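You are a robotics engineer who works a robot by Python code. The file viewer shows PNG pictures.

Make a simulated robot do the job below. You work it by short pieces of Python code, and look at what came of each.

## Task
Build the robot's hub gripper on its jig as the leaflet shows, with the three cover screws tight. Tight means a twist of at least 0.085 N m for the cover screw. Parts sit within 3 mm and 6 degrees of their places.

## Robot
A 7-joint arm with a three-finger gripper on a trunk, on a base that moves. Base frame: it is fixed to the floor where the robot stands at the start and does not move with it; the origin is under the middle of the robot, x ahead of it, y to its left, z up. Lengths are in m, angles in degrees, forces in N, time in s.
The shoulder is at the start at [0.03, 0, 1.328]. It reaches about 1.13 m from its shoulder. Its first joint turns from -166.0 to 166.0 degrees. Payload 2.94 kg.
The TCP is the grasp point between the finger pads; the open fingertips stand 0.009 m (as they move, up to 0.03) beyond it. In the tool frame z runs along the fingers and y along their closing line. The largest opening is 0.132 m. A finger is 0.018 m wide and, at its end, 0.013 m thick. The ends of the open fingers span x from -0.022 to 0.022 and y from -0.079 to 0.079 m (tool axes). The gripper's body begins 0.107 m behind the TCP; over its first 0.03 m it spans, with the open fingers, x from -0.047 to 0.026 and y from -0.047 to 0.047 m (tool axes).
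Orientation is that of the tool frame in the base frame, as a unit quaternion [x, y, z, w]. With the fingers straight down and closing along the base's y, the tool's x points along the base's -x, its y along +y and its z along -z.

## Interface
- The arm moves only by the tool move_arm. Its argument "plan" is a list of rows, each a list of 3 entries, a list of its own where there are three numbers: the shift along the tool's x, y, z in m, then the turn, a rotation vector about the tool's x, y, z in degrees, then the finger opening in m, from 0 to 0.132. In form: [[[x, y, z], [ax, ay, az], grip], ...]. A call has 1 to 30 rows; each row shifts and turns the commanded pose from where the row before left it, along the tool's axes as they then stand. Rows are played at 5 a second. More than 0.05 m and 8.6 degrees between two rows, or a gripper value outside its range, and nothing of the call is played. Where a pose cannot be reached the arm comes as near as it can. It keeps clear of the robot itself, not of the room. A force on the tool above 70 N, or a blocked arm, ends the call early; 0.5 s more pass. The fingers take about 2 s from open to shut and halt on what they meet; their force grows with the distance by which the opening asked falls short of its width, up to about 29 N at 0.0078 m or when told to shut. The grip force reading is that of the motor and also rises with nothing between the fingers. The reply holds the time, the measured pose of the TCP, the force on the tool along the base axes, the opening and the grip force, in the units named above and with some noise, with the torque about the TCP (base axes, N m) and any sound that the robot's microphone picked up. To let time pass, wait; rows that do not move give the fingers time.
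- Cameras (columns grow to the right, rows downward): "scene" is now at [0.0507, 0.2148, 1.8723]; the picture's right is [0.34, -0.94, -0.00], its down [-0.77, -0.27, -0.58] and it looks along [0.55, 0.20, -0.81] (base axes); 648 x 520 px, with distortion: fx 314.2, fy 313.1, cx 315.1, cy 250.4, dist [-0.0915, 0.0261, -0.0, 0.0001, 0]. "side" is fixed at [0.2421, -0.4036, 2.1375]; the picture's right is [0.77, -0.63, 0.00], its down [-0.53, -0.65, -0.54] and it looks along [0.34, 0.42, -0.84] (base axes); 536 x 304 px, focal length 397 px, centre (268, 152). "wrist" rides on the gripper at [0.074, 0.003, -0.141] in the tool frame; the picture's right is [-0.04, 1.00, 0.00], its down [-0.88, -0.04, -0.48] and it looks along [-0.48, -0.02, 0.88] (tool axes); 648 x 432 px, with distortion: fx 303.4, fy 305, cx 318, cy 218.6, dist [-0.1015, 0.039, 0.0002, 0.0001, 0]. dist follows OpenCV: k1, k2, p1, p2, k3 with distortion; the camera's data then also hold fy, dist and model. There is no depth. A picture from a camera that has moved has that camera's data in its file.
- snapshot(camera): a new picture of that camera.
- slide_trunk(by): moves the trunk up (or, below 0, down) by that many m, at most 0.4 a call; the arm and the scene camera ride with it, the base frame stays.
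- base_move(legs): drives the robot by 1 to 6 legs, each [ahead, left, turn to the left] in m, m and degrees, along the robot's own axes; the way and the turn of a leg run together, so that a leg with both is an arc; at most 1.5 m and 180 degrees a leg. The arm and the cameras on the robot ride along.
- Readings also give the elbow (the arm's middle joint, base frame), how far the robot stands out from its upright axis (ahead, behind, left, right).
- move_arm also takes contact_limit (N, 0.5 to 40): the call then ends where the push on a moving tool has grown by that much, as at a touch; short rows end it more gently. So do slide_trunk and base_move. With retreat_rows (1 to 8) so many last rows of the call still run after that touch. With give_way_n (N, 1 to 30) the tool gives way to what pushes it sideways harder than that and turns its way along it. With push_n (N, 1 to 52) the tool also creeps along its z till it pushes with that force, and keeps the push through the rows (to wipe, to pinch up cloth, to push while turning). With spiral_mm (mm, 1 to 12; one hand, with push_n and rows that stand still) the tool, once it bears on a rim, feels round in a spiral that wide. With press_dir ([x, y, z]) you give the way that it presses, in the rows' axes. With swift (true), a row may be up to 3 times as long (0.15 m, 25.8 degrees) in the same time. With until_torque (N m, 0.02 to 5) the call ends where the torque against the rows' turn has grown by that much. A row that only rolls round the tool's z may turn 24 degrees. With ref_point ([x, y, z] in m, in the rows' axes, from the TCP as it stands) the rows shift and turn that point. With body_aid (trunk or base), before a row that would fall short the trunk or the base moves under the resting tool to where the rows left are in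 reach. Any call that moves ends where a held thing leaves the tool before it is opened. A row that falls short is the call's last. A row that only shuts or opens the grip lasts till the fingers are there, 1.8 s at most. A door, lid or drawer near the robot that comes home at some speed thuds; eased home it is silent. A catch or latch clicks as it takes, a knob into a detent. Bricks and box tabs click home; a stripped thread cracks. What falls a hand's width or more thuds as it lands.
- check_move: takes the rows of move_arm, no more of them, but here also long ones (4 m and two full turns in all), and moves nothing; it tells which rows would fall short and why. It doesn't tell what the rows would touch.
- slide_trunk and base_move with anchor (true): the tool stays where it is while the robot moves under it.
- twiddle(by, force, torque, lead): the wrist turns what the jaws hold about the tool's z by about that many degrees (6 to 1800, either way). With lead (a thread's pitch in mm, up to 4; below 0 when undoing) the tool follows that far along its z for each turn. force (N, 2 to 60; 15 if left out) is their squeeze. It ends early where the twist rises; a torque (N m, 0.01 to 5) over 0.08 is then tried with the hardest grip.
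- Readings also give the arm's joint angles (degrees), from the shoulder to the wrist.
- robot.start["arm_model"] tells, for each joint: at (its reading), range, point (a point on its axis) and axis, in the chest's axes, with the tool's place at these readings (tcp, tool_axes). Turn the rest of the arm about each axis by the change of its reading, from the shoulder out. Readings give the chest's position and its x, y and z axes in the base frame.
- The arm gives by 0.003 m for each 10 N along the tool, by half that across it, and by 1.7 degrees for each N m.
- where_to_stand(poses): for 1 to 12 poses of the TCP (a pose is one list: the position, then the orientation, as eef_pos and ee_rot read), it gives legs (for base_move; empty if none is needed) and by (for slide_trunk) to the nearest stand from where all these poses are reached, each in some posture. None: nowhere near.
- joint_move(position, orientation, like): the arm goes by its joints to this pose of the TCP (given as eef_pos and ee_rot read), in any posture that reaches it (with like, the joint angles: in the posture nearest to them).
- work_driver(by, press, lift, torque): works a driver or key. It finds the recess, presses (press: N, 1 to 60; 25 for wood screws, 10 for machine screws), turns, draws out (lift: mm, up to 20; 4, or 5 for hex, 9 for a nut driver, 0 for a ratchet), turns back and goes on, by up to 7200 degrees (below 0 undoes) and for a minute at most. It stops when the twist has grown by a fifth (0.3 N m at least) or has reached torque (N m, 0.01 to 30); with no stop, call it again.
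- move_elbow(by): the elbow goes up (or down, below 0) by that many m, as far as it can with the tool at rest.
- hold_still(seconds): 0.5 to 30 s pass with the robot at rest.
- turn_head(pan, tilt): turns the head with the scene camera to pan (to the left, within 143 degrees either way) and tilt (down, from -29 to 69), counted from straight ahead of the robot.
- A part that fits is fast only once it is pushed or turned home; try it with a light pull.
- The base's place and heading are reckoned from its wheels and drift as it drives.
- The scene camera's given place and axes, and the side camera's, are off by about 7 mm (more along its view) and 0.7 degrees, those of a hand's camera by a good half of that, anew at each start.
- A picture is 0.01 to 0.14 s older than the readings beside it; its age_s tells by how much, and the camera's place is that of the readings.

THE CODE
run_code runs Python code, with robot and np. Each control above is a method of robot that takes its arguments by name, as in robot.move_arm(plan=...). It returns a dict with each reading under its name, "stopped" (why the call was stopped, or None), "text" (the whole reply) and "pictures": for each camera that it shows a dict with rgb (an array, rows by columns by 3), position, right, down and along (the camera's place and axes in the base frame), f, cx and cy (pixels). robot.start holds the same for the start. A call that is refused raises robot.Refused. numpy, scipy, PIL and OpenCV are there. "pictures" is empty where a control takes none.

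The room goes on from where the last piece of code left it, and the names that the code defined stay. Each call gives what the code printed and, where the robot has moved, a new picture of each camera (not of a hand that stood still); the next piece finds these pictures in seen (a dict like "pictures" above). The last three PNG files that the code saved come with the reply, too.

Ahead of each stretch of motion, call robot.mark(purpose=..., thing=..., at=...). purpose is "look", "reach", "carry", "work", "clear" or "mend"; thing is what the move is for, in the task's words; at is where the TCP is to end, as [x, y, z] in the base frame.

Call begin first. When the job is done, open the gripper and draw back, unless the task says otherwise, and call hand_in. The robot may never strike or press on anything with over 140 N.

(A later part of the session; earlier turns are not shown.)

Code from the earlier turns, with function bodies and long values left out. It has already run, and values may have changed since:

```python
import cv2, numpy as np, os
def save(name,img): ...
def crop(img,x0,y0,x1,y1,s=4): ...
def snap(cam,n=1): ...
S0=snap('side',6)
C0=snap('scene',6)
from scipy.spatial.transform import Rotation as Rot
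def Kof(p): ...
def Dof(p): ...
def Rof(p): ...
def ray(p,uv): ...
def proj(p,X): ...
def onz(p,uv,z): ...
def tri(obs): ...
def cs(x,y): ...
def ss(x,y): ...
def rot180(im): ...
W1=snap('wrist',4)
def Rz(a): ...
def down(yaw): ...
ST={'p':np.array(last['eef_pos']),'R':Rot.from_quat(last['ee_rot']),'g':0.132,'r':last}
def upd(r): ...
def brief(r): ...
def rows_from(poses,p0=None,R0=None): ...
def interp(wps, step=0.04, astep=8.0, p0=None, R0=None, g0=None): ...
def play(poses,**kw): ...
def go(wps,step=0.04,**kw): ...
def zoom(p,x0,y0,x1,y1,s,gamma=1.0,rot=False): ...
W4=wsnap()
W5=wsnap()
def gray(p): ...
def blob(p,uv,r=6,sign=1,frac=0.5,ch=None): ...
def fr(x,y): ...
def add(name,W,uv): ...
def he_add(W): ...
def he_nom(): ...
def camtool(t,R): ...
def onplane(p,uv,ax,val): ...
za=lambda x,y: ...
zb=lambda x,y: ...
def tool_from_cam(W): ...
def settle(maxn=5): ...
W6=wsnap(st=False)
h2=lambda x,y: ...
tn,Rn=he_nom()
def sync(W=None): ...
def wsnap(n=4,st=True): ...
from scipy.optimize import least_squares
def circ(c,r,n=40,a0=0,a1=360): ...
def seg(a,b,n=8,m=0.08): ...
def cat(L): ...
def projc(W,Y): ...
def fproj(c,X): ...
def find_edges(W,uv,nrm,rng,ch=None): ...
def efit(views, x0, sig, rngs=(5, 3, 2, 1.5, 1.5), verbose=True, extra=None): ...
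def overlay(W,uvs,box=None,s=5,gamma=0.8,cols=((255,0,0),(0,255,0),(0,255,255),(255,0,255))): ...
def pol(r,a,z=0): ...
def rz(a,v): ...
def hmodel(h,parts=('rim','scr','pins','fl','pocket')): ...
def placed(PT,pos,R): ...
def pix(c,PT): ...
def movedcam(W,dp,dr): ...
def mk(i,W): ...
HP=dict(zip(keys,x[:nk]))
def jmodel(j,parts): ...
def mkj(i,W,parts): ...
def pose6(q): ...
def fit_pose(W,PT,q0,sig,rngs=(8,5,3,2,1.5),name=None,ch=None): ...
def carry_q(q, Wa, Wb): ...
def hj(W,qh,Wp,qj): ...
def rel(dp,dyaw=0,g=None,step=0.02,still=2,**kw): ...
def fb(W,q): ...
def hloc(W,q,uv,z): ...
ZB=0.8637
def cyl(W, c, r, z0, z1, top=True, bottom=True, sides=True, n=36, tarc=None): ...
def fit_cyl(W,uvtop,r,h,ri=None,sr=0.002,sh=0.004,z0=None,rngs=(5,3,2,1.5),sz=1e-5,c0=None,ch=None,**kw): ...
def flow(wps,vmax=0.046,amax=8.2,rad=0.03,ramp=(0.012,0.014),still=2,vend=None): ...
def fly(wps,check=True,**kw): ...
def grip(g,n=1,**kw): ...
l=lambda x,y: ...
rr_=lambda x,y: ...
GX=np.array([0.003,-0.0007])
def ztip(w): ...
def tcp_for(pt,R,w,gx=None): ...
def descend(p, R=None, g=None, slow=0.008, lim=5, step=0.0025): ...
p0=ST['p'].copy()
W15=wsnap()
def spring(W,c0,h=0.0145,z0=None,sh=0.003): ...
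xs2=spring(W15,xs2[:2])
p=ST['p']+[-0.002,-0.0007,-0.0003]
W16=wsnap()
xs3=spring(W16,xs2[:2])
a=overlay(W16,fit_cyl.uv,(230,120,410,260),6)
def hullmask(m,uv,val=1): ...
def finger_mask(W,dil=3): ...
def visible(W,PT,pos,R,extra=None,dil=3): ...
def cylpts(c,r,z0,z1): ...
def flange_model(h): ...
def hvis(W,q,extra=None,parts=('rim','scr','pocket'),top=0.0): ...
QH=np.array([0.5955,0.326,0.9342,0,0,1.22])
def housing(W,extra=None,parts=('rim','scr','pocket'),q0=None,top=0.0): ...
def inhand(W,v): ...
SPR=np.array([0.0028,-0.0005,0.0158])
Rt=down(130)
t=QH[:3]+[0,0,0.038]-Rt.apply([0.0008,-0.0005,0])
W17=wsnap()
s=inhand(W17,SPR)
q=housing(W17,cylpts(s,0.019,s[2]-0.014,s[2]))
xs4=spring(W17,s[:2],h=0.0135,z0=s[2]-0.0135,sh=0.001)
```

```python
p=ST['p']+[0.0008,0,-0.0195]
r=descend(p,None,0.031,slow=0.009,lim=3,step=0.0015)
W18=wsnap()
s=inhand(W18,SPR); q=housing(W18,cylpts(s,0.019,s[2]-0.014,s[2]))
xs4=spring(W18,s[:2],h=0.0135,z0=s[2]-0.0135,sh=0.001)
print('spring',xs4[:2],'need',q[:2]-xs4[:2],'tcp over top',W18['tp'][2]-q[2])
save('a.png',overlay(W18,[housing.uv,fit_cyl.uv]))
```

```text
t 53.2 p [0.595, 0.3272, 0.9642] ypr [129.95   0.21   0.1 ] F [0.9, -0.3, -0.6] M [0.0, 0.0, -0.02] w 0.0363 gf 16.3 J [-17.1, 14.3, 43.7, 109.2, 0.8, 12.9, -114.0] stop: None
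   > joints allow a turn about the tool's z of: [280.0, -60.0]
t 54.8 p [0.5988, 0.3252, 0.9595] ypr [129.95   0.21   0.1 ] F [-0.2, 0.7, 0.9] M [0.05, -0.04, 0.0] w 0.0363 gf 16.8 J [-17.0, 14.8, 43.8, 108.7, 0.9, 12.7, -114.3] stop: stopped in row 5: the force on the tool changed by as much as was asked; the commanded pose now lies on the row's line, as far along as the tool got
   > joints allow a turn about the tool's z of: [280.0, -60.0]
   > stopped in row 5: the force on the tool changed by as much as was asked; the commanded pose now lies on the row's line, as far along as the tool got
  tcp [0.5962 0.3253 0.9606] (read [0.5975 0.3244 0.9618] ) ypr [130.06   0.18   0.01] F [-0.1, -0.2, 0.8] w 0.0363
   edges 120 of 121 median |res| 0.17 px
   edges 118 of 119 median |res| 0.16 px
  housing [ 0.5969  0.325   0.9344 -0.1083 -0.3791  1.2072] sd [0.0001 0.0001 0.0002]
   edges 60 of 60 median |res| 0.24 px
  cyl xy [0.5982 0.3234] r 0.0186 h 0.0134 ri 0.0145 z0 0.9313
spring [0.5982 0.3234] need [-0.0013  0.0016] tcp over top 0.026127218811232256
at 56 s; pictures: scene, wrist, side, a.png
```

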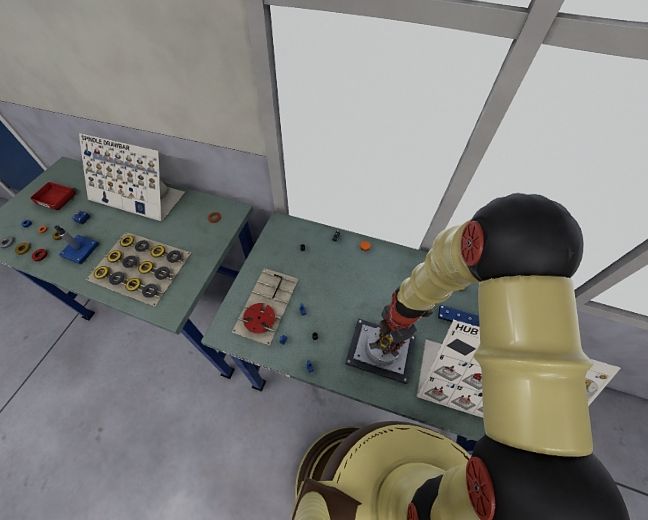

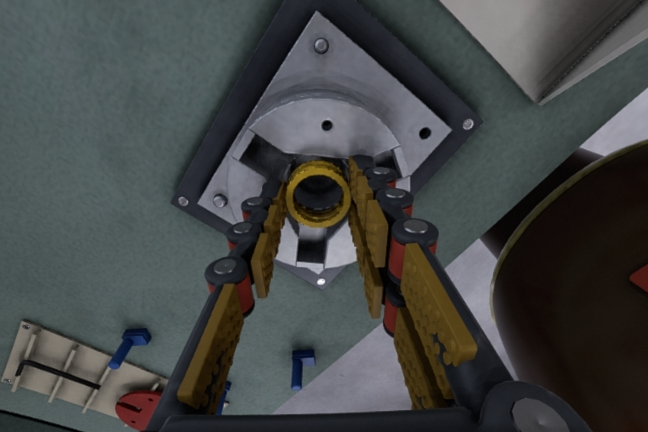

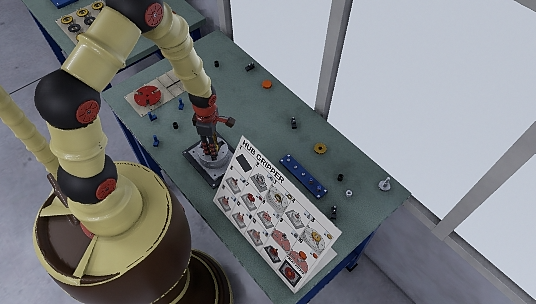

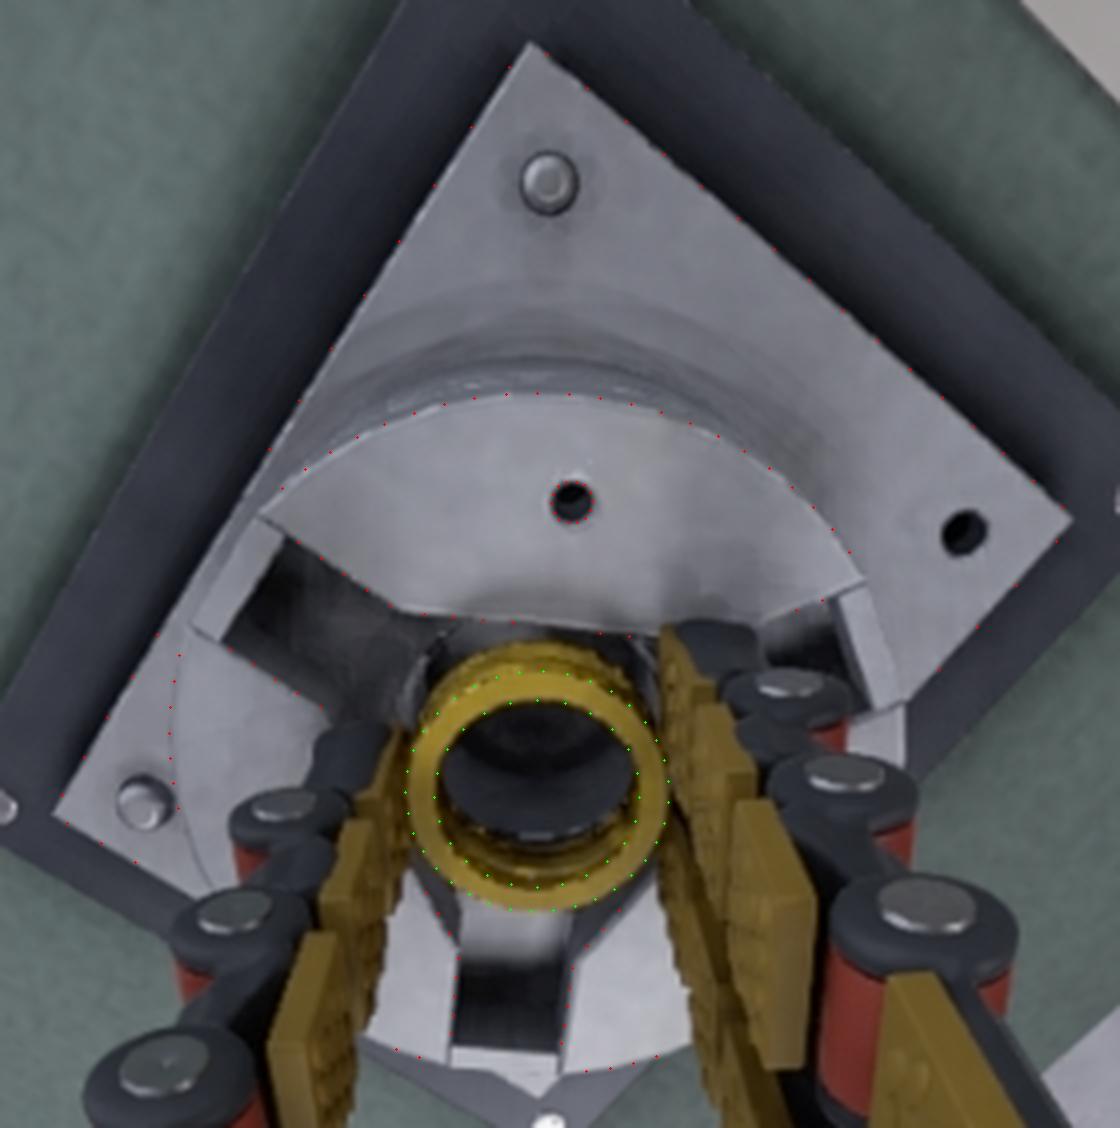

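```python
r=rel([-0.0011,0.0013,0],still=2)
W18=wsnap()
s=inhand(W18,SPR); q=housing(W18,cylpts(s,0.019,s[2]-0.014,s[2]))
xs4=spring(W18,s[:2],h=0.0135,z0=s[2]-0.0135,sh=0.001)
print('spring',xs4[:2],'need',q[:2]-xs4[:2],'tcp over top',W18['tp'][2]-q[2])
```

```text
t 56.5 p [0.5956, 0.3276, 0.9614] ypr [129.95   0.36   0.04] F [-0.1, 1.7, -0.9] M [-0.01, 0.02, -0.01] w 0.0363 gf 16.8 J [-17.2, 14.7, 43.8, 108.8, 0.8, 12.6, -113.9] stop: None
   > mean force: [0.18, 0.52, -0.4]
   > joints allow a turn about the tool's z of: [280.0, -60.0]
  tcp [0.5946 0.3261 0.9616] (read [0.5957 0.3276 0.9614] ) ypr [130.11   0.18   0.13] F [-0.7, -0.6, 0.1] w 0.0363
   edges 119 of 119 median |res| 0.17 px
   edges 121 of 121 median |res| 0.15 px
  housing [ 0.5964  0.3246  0.9349  0.081  -0.4068  1.2283] sd [0.0001 0.0001 0.0002]
   edges 60 of 60 median |res| 0.20 px
  cyl xy [0.5966 0.3244] r 0.0186 h 0.0133 ri 0.0145 z0 0.9323
spring [0.5966 0.3244] need [-0.0001  0.0002] tcp over top 0.02669001341032229
at 57 s; pictures: scene, wrist, side
```

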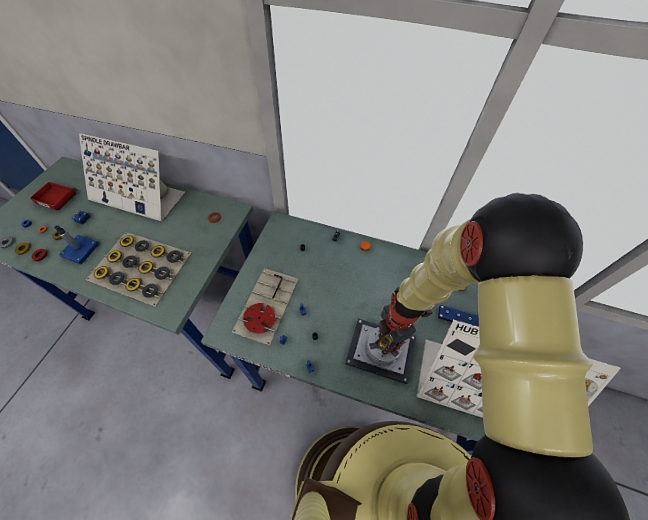

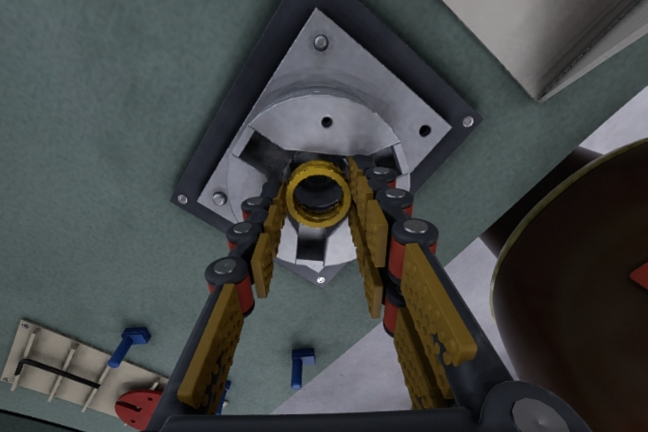

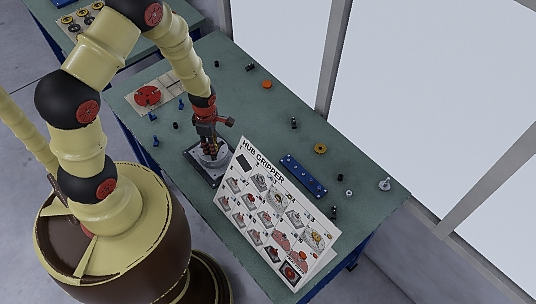

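```python
robot.mark(purpose='clear',thing='yellow spring',at=ST['p'].tolist())
r=grip(0.05)
W19=wsnap()
q=housing(W19)
p,R=pose6(q)
save('a.png',overlay(W19,[fproj(W19,circ((p[0],p[1],p[2]-0.049+0.0135),0.0186,60)[0]),fproj(W19,circ((p[0],p[1],p[2]-0.021),0.0195,60)[0])],(250,110,400,260),8,0.6))
```

```text
t 58.0 p [0.5964, 0.3275, 0.9608] ypr [129.95   0.36   0.04] F [-0.7, -0.6, 0.7] M [0.01, 0.03, 0.01] w 0.0498 gf 0.0 J [-17.1, 14.7, 43.9, 108.8, 0.6, 12.6, -113.8] stop: None
   > mean force: [0.07, 0.01, 0.22]
   > joints allow a turn about the tool's z of: [280.0, -60.0]
  tcp [0.5941 0.3255 0.9612] (read [0.5964 0.3275 0.9608] ) ypr [130.11   0.22   0.07] F [-0.7, -1.0, 0.1] w 0.0498
   edges 131 of 131 median |res| 0.20 px
   edges 130 of 131 median |res| 0.21 px
  housing [ 0.5965  0.3247  0.9349  0.038  -0.3822  1.2071] sd [0.0001 0.0001 0.0002]
at 59 s; pictures: scene, wrist, side, a.png
```

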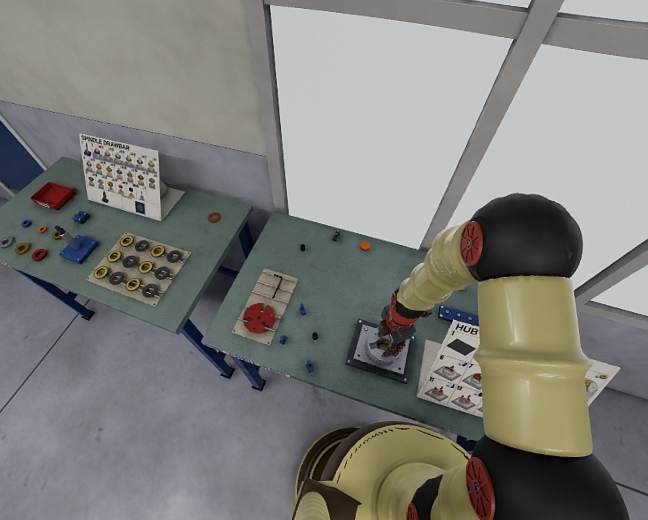

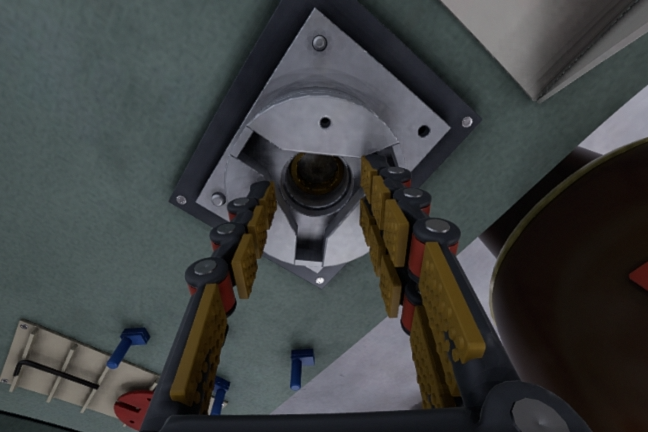

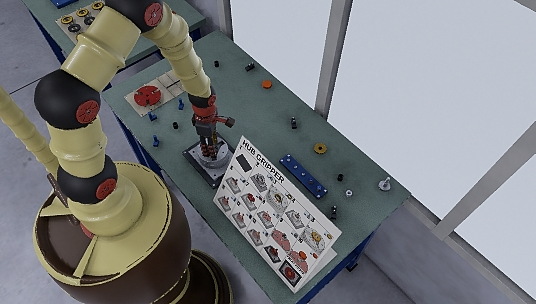

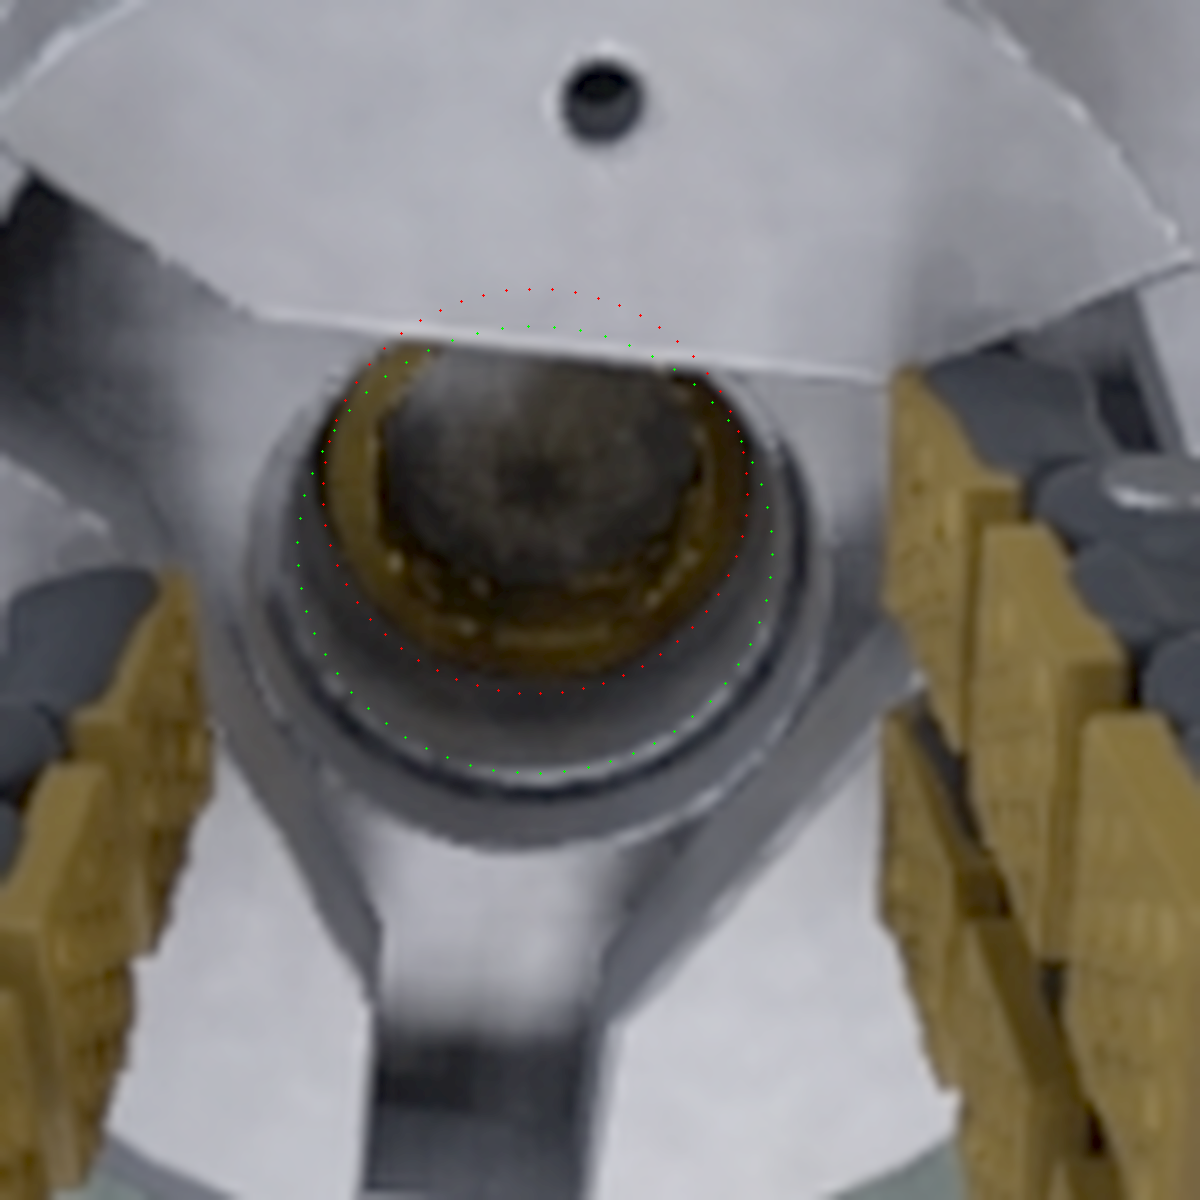

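```python
def J(x,y,z): return np.r_[0.5947,0.3255,0.8742]+rz(1.22,[x,y,z])
def Hq(x,y,z): return np.r_[0.827,0.4271,0.9229]+rz(188.5,[x,y,z])
kn=[(J(0.0712,0.0916,0.002),ss(420,450)),(J(0.0464,0.0665,0.014),ss(414,471)),(J(-0.0717,0.0916,0.002),ss(299,530)),
    (Hq(0.0464,-0.0665,-0.049),ss(469,354)),(Hq(0.0464,0.0665,-0.049),ss(562,425)),(Hq(-0.0464,0.0665,-0.049),ss(626,370)),
    (np.array([0.7975,0.629,0.8775]),ss(408,257)),(np.array([0.885,0.7155,0.8877]),ss(427,170))]
wash=tri([(W4,fr(881,69)),(W5,fr(929,201))]); print('washer',wash); kn.append((wash[0]+[0.002,0,0],ss(841,512)))
org=tri([(W5,fr(446,173)),(W6,h2(741,597))]); print('orange',org); kn.append((org[0]+[0.002,0,0],ss(628,254)))
rk=tri([(W4,fr(854,148)),(W5,fr(905,322))]); print('rack screw',rk); kn.append((rk[0]+[0.002,0,0],ss(714,542)))
def res(z):
    c=movedcam(S0,z[:3]*0.01,z[3:]*0.8); return np.r_[np.concatenate([proj(c,X)-uv for X,uv in kn])/0.4,z]
s=least_squares(res,np.zeros(6)); print(s.x,np.round(s.fun[:-6]*0.4,1)); SZ=s.x
def sidecam(S): return movedcam(S,SZ[:3]*0.01,SZ[3:]*0.8)
SC=sidecam(S0)
for nm,uv,h in [('piston',(1098,663),0.01),('sleeveB',(921,629),0.012),('spring2',(956,690),0.014),('jaw right',(896,775),0.01),('jaw mid',(736,415),0.01),('jaw left',(560,190),0.01),('screw1',(714,560),0.02),('screw2',(742,587),0.02),('screw3',(773,616),0.02),('fit1',(803,640),0.025),('fit2',(836,672),0.025),('cover',(150,302),0.022),('benchFR',(1203,692),0),('leaf base corner',(906,938),0.003)]:
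    print(nm,onz(SC,ss(*uv),ZB+h))
print('leaf top',tri([(SC,ss(531,461)),(C0,cs(806,300))]),tri([(SC,ss(927,853)),(W1,(170,414))]))
print('piston top',tri([(SC,ss(1115,634)),(W5,fr(1260,81))]))
print('bench edge',onz(W4,fr(700,677),ZB))
```

```text
washer (array([0.9342, 0.1013, 0.8687]), [0.38656281812227483, 0.45665403205956817])
orange (array([0.9945, 0.4891, 0.86  ]), [0.012009824578474156, 0.01770939627428163])
rack screw (array([0.8131, 0.1547, 0.8733]), [0.07196174304368066, 0.0876235009216945])
[-0.0683 -0.6197  1.6085 -0.5146  0.1795 -0.5779] [ 0.1 -0.3 -0.   0.1  0.2 -0.2 -0.5  0.1 -0.  -0.3 -0.5 -0.2 -0.4  0.5 -0.6 -0.2  0.6  0.1  1.4  0.6 -0.3 -0. ]
piston [ 0.9978 -0.1662  0.8737]
sleeveB [ 0.8985 -0.0392  0.8757]
spring2 [ 0.877  -0.1037  0.8777]
jaw right [ 0.7793 -0.1268  0.8737]
jaw mid [0.9318 0.252  0.8737]
jaw left [0.9883 0.6064 0.8737]
screw1 [0.7981 0.1343 0.8837]
screw2 [0.7986 0.0958 0.8837]
screw3 [0.7999 0.0547 0.8837]
fit1 [0.8017 0.0172 0.8887]
fit2 [ 0.8021 -0.0253  0.8887]
cover [0.5544 0.7439 0.8857]
benchFR [ 1.0543 -0.2447  0.8637]
leaf base corner [ 0.6856 -0.2338  0.8667]
leaf top (array([0.6417, 0.1897, 1.1329]), [1.025011769057799, 1.0880686084538063]) (array([ 0.6527, -0.2334,  1.1228]), [1.3210320025986617, 4.352556152407813])
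piston top (array([ 1.001 , -0.1663,  0.9243]), [0.07545704620790819, 0.17184927771070893])
bench edge [0.4209 0.3116 0.8637]
at 59 s; pictures: none, as the robot has not moved
```

```python
def bearing_x(p1,uv1,p2,uv2):
    d1,d2=ray(p1,uv1)[:2],ray(p2,uv2)[:2]; t=np.linalg.solve(np.c_[d1,-d2],p2['position'][:2]-p1['position'][:2]); return p1['position'][:2]+d1*t[0]
print(bearing_x(SC,ss(820,360),W5,fr(762,110)),bearing_x(SC,ss(820,360),W5,fr(703,110)),bearing_x(SC,ss(868,405),W5,fr(762,110)))
print(bearing_x(W6,h2(405,665),W5,fr(703,110)),bearing_x(W6,h2(305,665),W5,fr(762,110)))
def Q(R): return R.as_quat().tolist()
for ps in ([[1.0,-0.166,0.93]+Q(down(60)),[1.0,-0.166,1.03]+Q(down(60)),[0.595,0.325,0.97]+Q(down(60))],[[0.99,0.606,0.90]+Q(down(60)),[0.99,0.606,0.98]+Q(down(60)),[0.595,0.325,0.97]+Q(down(60))]):
    print(robot.where_to_stand(poses=ps)['text'])
```

```text
[1.0176 0.227 ] [1.0685 0.2687] [1.0884 0.2103]
[1.1023 0.2644] [1.0664 0.2155]
legs: [[0.15, -0.075, 0.0]]
by: 0.1
legs: [[0.15, 0.225, 0.0]]
by: 0.1
at 59 s; pictures: scene, wrist, side
```

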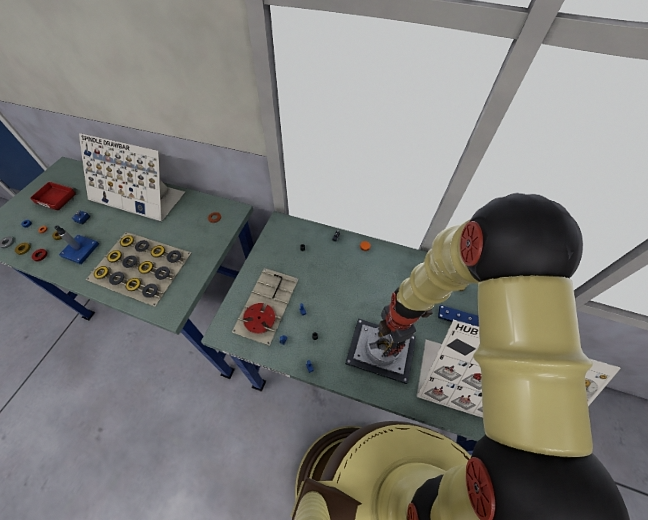

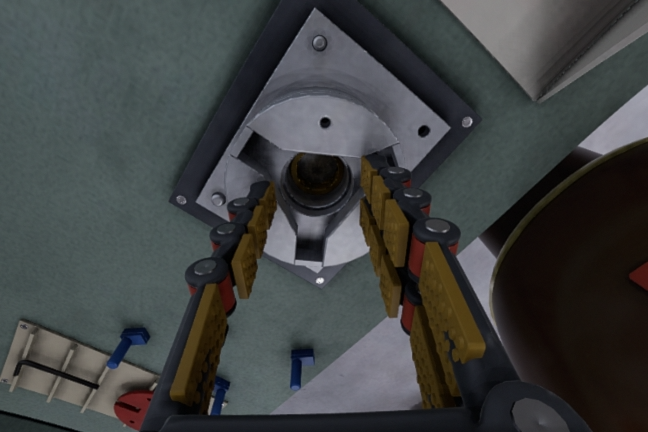

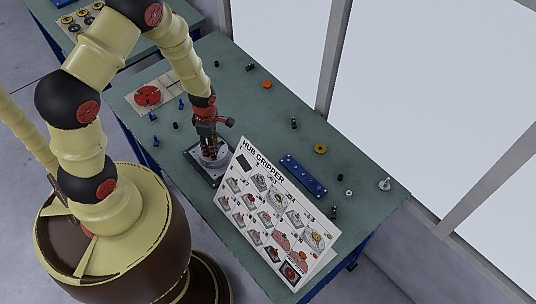

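```python
for d in (0.76,0.78,0.80,0.81,0.82,0.83,0.84,0.85):
    for z in (0.93,):
        t=robot.check_move(plan=rows_from([(np.array([0.7,0.3,1.0]),down(60),0.03),(np.array([0.21+d,0.21,z]),down(40),0.03)]))['text']; print(d,z,t[:200].replace('\n',' | '))
```

```text
0.76 0.93 every row is in reach
0.78 0.93 every row is in reach
0.8 0.93 every row is in reach
0.81 0.93 every row is in reach
0.82 0.93 every row is in reach
0.83 0.93 every row is in reach
0.84 0.93 every row is in reach
0.85 0.93 every row is in reach
at 59 s; pictures: scene, wrist, side
```

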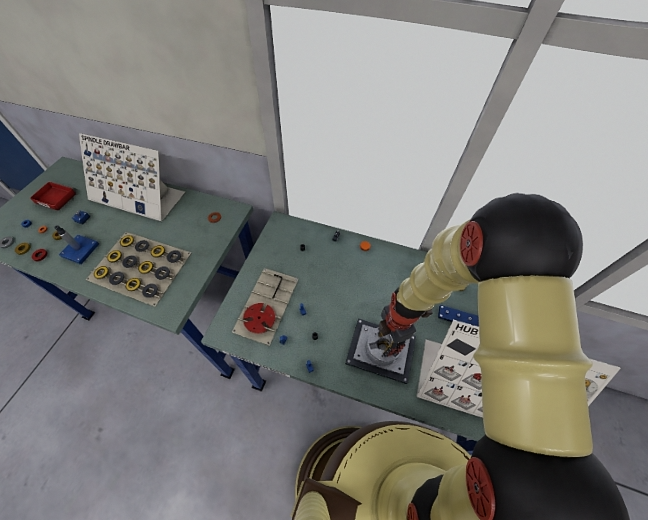

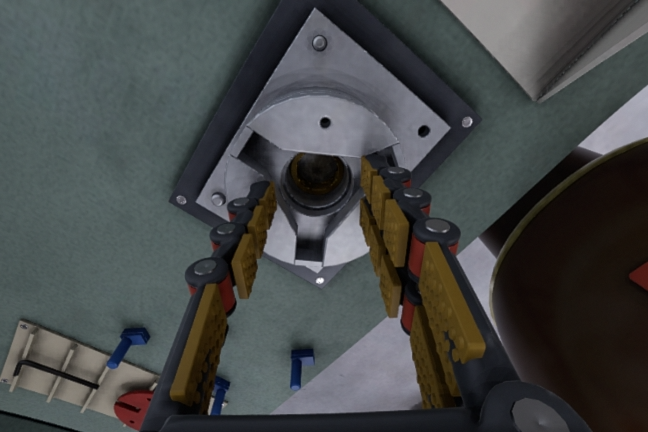

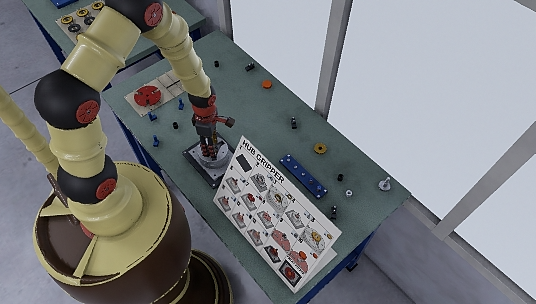

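```python
robot.mark(purpose='reach',thing='piston',at=[1.0,-0.166,0.99])
r=fly([(ST['p']+[0,0,0.06],None,0.05),([0.82,0.27,1.0],down(50),0.036)],still=0)
r=upd(robot.base_move(legs=[[0,-0.145,0]])); print(r['robot x, y, heading'],r['stopped'])
W20=wsnap()
save('a.png',zoom(W20,0,0,648,432,2,0.8))
```

```text
16 rows
t 62.1 p [0.8203, 0.2707, 0.9998] ypr [50.16  0.46 -0.09] F [-0.4, 0.2, -0.5] M [-0.02, -0.01, 0.04] w 0.0356 gf 0.1 J [-6.1, 31.9, 30.6, 82.2, 0.0, 35.2, -44.3] stop: None
   > joints allow a turn about the tool's z of: [210.0, -120.0]
[0.1846, 0.0576, -0.1] None
  tcp [0.82   0.1242 0.9987] (read [0.8213 0.1247 0.9997] ) ypr [50.52  0.23 -0.08] F [-0.3, 0.6, 0.2] w 0.0356
at 65 s; pictures: scene, wrist, side, a.png
```

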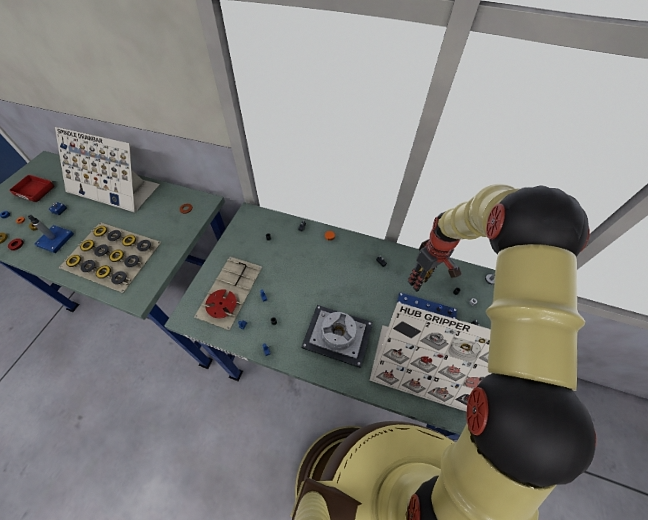

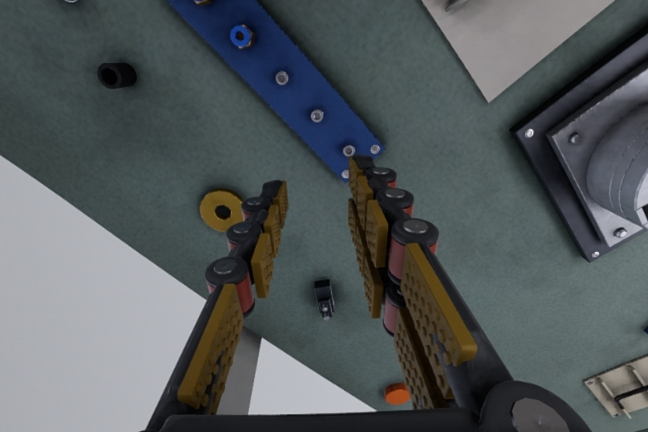

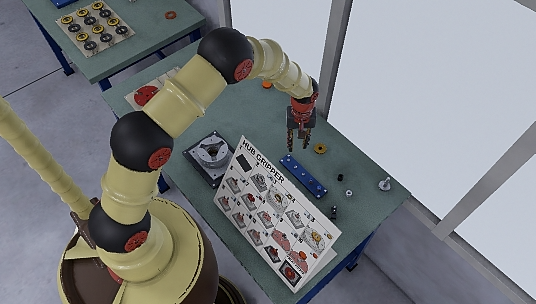

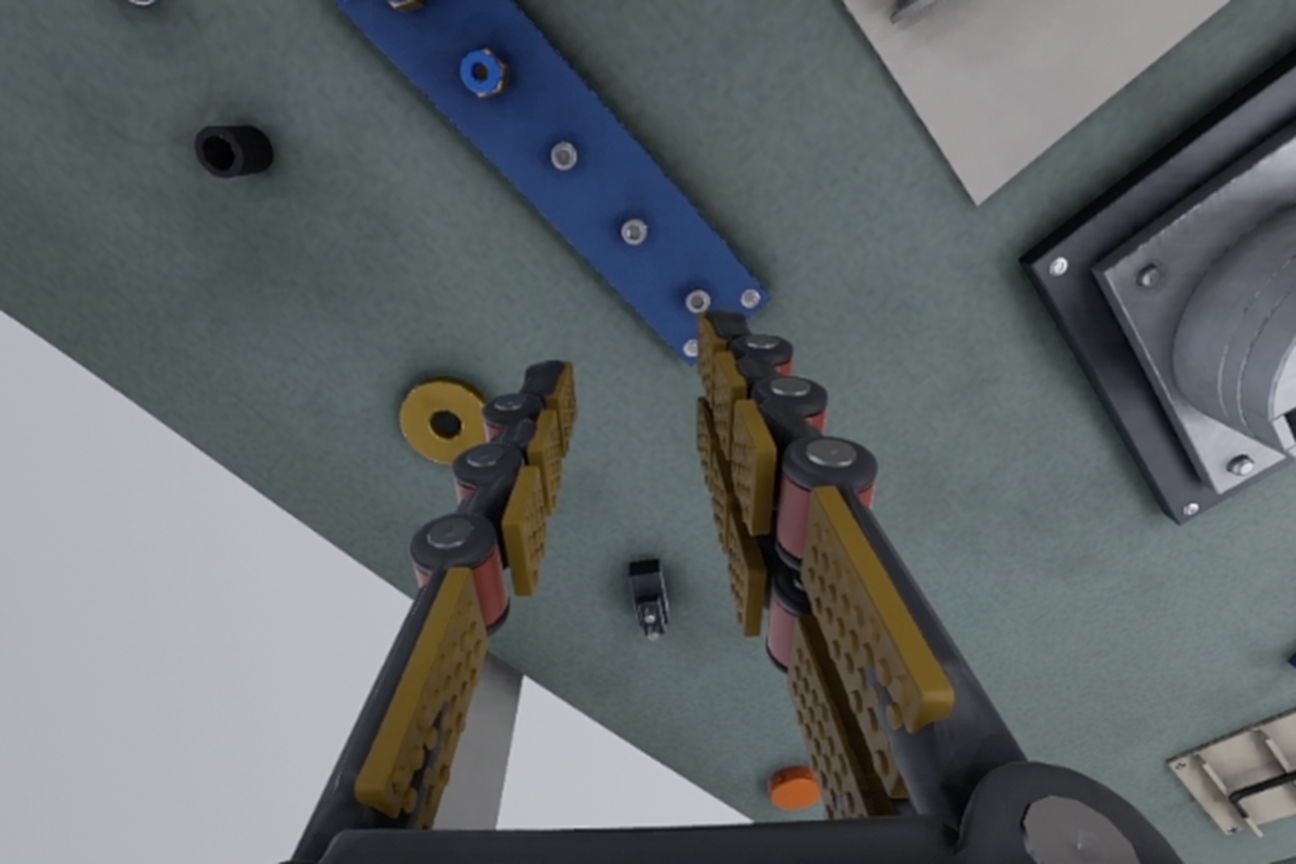

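```python
print('jig screw now',onz(W20,blob(W20,h2(1059,266),8),0.8762),'expected',J(0.0712,-0.0916,0.002))
robot.mark(purpose='reach',thing='piston',at=[1.0,-0.166,0.975])
r=fly([([0.985,-0.14,1.0],down(20),0.036),([0.999,-0.166,0.975],down(20),0.036)])
W21=wsnap()
save('a.png',zoom(W21,240,110,400,270,7,0.8))
```

```text
jig screw now [0.6665 0.2359 0.8762] expected [0.6678 0.2354 0.8762]
14 rows
t 68.3 p [1.0, -0.1664, 0.9733] ypr [19.81  0.02  0.11] F [0.5, 0.0, 0.6] M [0.0, 0.01, -0.01] w 0.0356 gf 0.1 J [16.0, 67.2, 11.4, 41.2, 0.1, 59.8, -35.8] stop: None
   > mean force: [-0.09, 0.16, 0.23]
   > joints allow a turn about the tool's z of: [200.0, -130.0]
  tcp [ 0.9997 -0.1661  0.9732] (read [ 0.9991 -0.1662  0.9742] ) ypr [19.83  0.07  0.03] F [0.4, -0.4, 0.3] w 0.0356
at 69 s; pictures: scene, wrist, side, a.png
```

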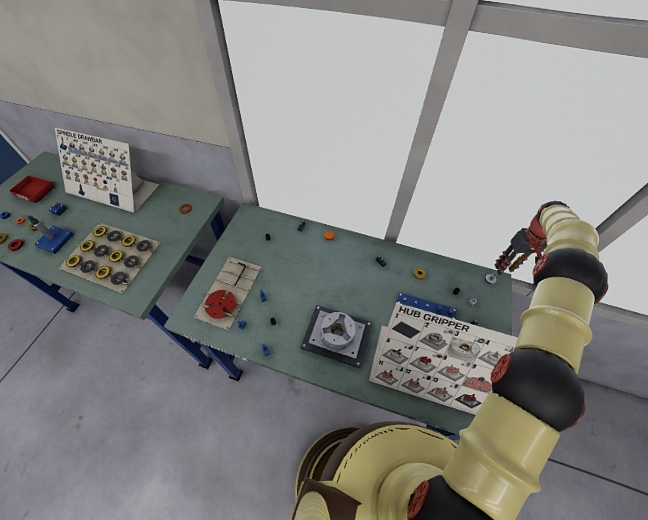

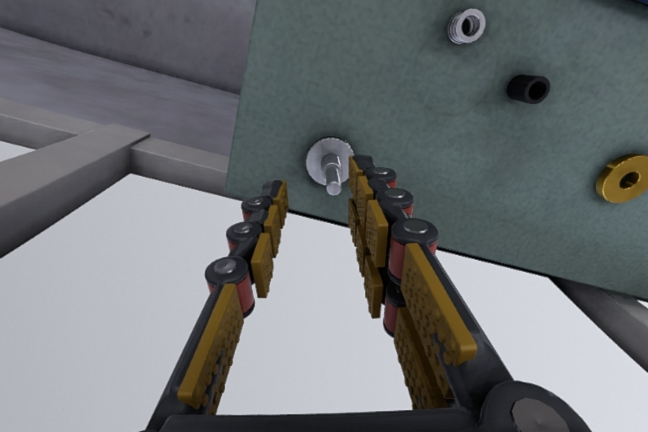

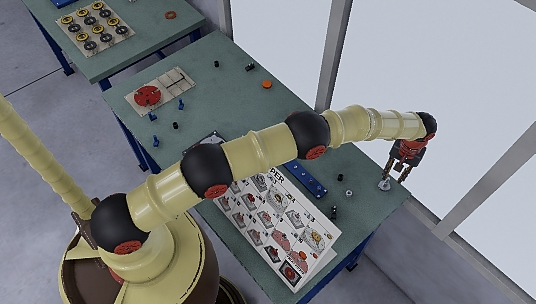

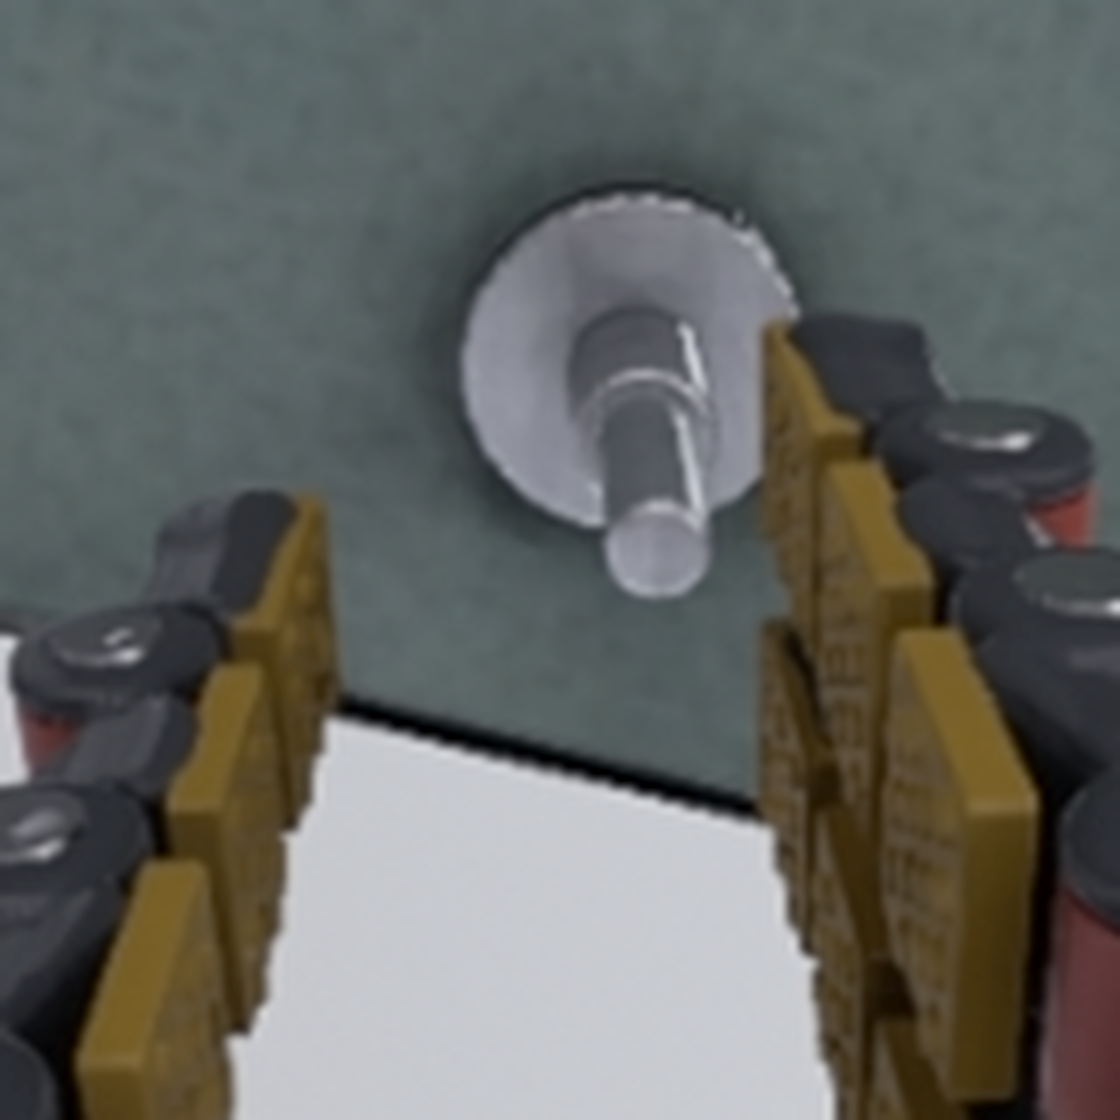

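```python
def pmodel(W,c,z0,P):
    # P: rd,hd,r1,h1,r2,h2
    return [cyl(W,c,P[0],z0,z0+P[1],bottom=False,sides=False,n=40),cyl(W,c,P[2],z0+P[1],z0+P[3],top=False,n=20),cyl(W,c,P[4],z0+P[3],z0+P[5],bottom=False,n=24)]
z7=lambda x,y:(240+(x+.5)/7-.5,110+(y+.5)/7-.5)
print(tri([(W21,z7(657,552)),(W5,fr(1260,81)),(SC,ss(1115,634))]))
for hd in (0.006,0.008,0.01):
    c=onz(W21,z7(633,362),ZB+hd); print(hd,c,np.linalg.norm(onz(W21,z7(463,368),ZB+hd)-c))
    for nm,uv,e in (('top',z7(657,552),z7(605,552)),('step',z7(649,432),z7(581,432))):
        d=ray(W21,uv); t=np.dot(c[:2]-W21['position'][:2],d[:2])/np.dot(d[:2],d[:2]); X=W21['position']+t*d; print('   ',nm,X,X[2]-ZB,np.linalg.norm(onz(W21,e,X[2])-X))
```

```text
(array([ 0.999 , -0.1617,  0.9271]), [9.188664761836073, 1.258402215251302, 1.4977375874113297])
0.006 [ 1.     -0.1559  0.8697] 0.020233779555394158
    top [ 1.     -0.1557  0.9278] 0.06406353848882029 0.004914455188351871
    step [ 0.9997 -0.1551  0.8946] 0.030900239550492037 0.007370275368346269
0.008 [ 0.9995 -0.1561  0.8717] 0.020067792848623044
    top [ 0.9994 -0.156   0.9293] 0.06558721741836204 0.004874139723312049
    step [ 0.9991 -0.1554  0.8964] 0.03269597179371975 0.007309813716432019
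0.01 [ 0.9989 -0.1564  0.8737] 0.019901806141852003
    top [ 0.9988 -0.1563  0.9308] 0.06711089634790424 0.004833824258272267
    step [ 0.9985 -0.1557  0.8982] 0.03449170403694812 0.007249352064517735
at 69 s; pictures: none, as the robot has not moved
```

```python
PP=np.array([0.020,0.008,0.0073,0.0325,0.0049,0.0655])
def piston(W,c0,z0,sP=(3e-4,1e-5,3e-4,0.002,3e-4,0.002),sz=1e-5,tilt=1e-3,rngs=(5,3,2,1.5),use=(0,1,2),dil=1):
    c0=np.array(c0[:2]); 
    L=pmodel(W,c0,z0,PP); m=finger_mask(W,dil)
    keep=[]
    for k,PT in enumerate(L):
        e=m.copy()
        if k==0: hullmask(e,fproj(W,cylpts(c0,PP[2]+0.001,z0+PP[1],z0+PP[3]))); hullmask(e,fproj(W,cylpts(c0,PP[4]+0.001,z0+PP[3],z0+PP[5])))
        i=np.clip(np.round(fproj(W,PT[0])).astype(int),0,[647,431]); keep.append((e[i[:,1],i[:,0]]==0)&(k in use))
    keep=np.concatenate(keep)
    def fn(x):
        PT=cat(pmodel(W,x[:2],x[2],x[3:9])); o=np.r_[x[:2],x[2]]; R=Rot.from_rotvec([x[9],x[10],0],degrees=True)
        return pix(W,(R.apply(PT[0][keep]-o)+o,R.apply(PT[1][keep])))
    x=efit([(W,fn)],np.r_[c0,z0,PP,0,0],np.r_[.003,.003,sz,sP,tilt,tilt],rngs); piston.uv=fn(x)[0]; print('  piston',x); return x
xp=piston(W21,[0.9995,-0.156],ZB); save('b.png',overlay(W21,piston.uv))
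t=tcp_for([xp[0],xp[1],0.9113],down(20),0.008,GX+[0,0.001]); print(t)
robot.mark(purpose='reach',thing='piston',at=t.tolist())
r=play(flow([(t+[0,0,0.028],down(20),0.026),(t,down(20),0.026)],vmax=0.015,rad=0.008))
W22=wsnap()
xp2=piston(W22,xp[:2],ZB,rngs=(7,5,3,2,1.5)); print('off',tcp_for([xp2[0],xp2[1],0.9113],ST['R'],0.008,GX+[0,0.001])-ST['p'])
save('a.png',overlay(W22,piston.uv,(260,130,380,250),9))
```

```text
edges 82 of 82 median |res| 0.19 px
  piston [ 1.     -0.1557  0.8637  0.0205  0.008   0.0077  0.0325  0.0049  0.0635 -0.     -0.    ]
[ 1.0029 -0.1549  0.9332]
t 70.7 p [1.0021, -0.1547, 0.9341] ypr [19.81  0.15  0.21] F [0.0, -0.2, 0.2] M [0.01, 0.0, -0.03] w 0.0257 gf 0.1 J [15.2, 70.8, 11.6, 39.3, 0.2, 58.1, -35.0] stop: None
   > mean force: [-0.15, 0.05, 0.38]
   > joints allow a turn about the tool's z of: [200.0, -130.0]
  tcp [ 1.0021 -0.1547  0.9337] (read [ 1.0021 -0.1547  0.9341] ) ypr [19.77  0.15  0.05] F [-0.9, 0.5, 0.9] w 0.0257
   edges 76 of 76 median |res| 0.22 px
  piston [ 1.0008 -0.1559  0.8637  0.0205  0.008   0.0078  0.0325  0.0048  0.0633 -0.     -0.    ]
off [ 0.0017 -0.0005 -0.0005]
at 71 s; pictures: scene, wrist, side, b.png, a.png
```

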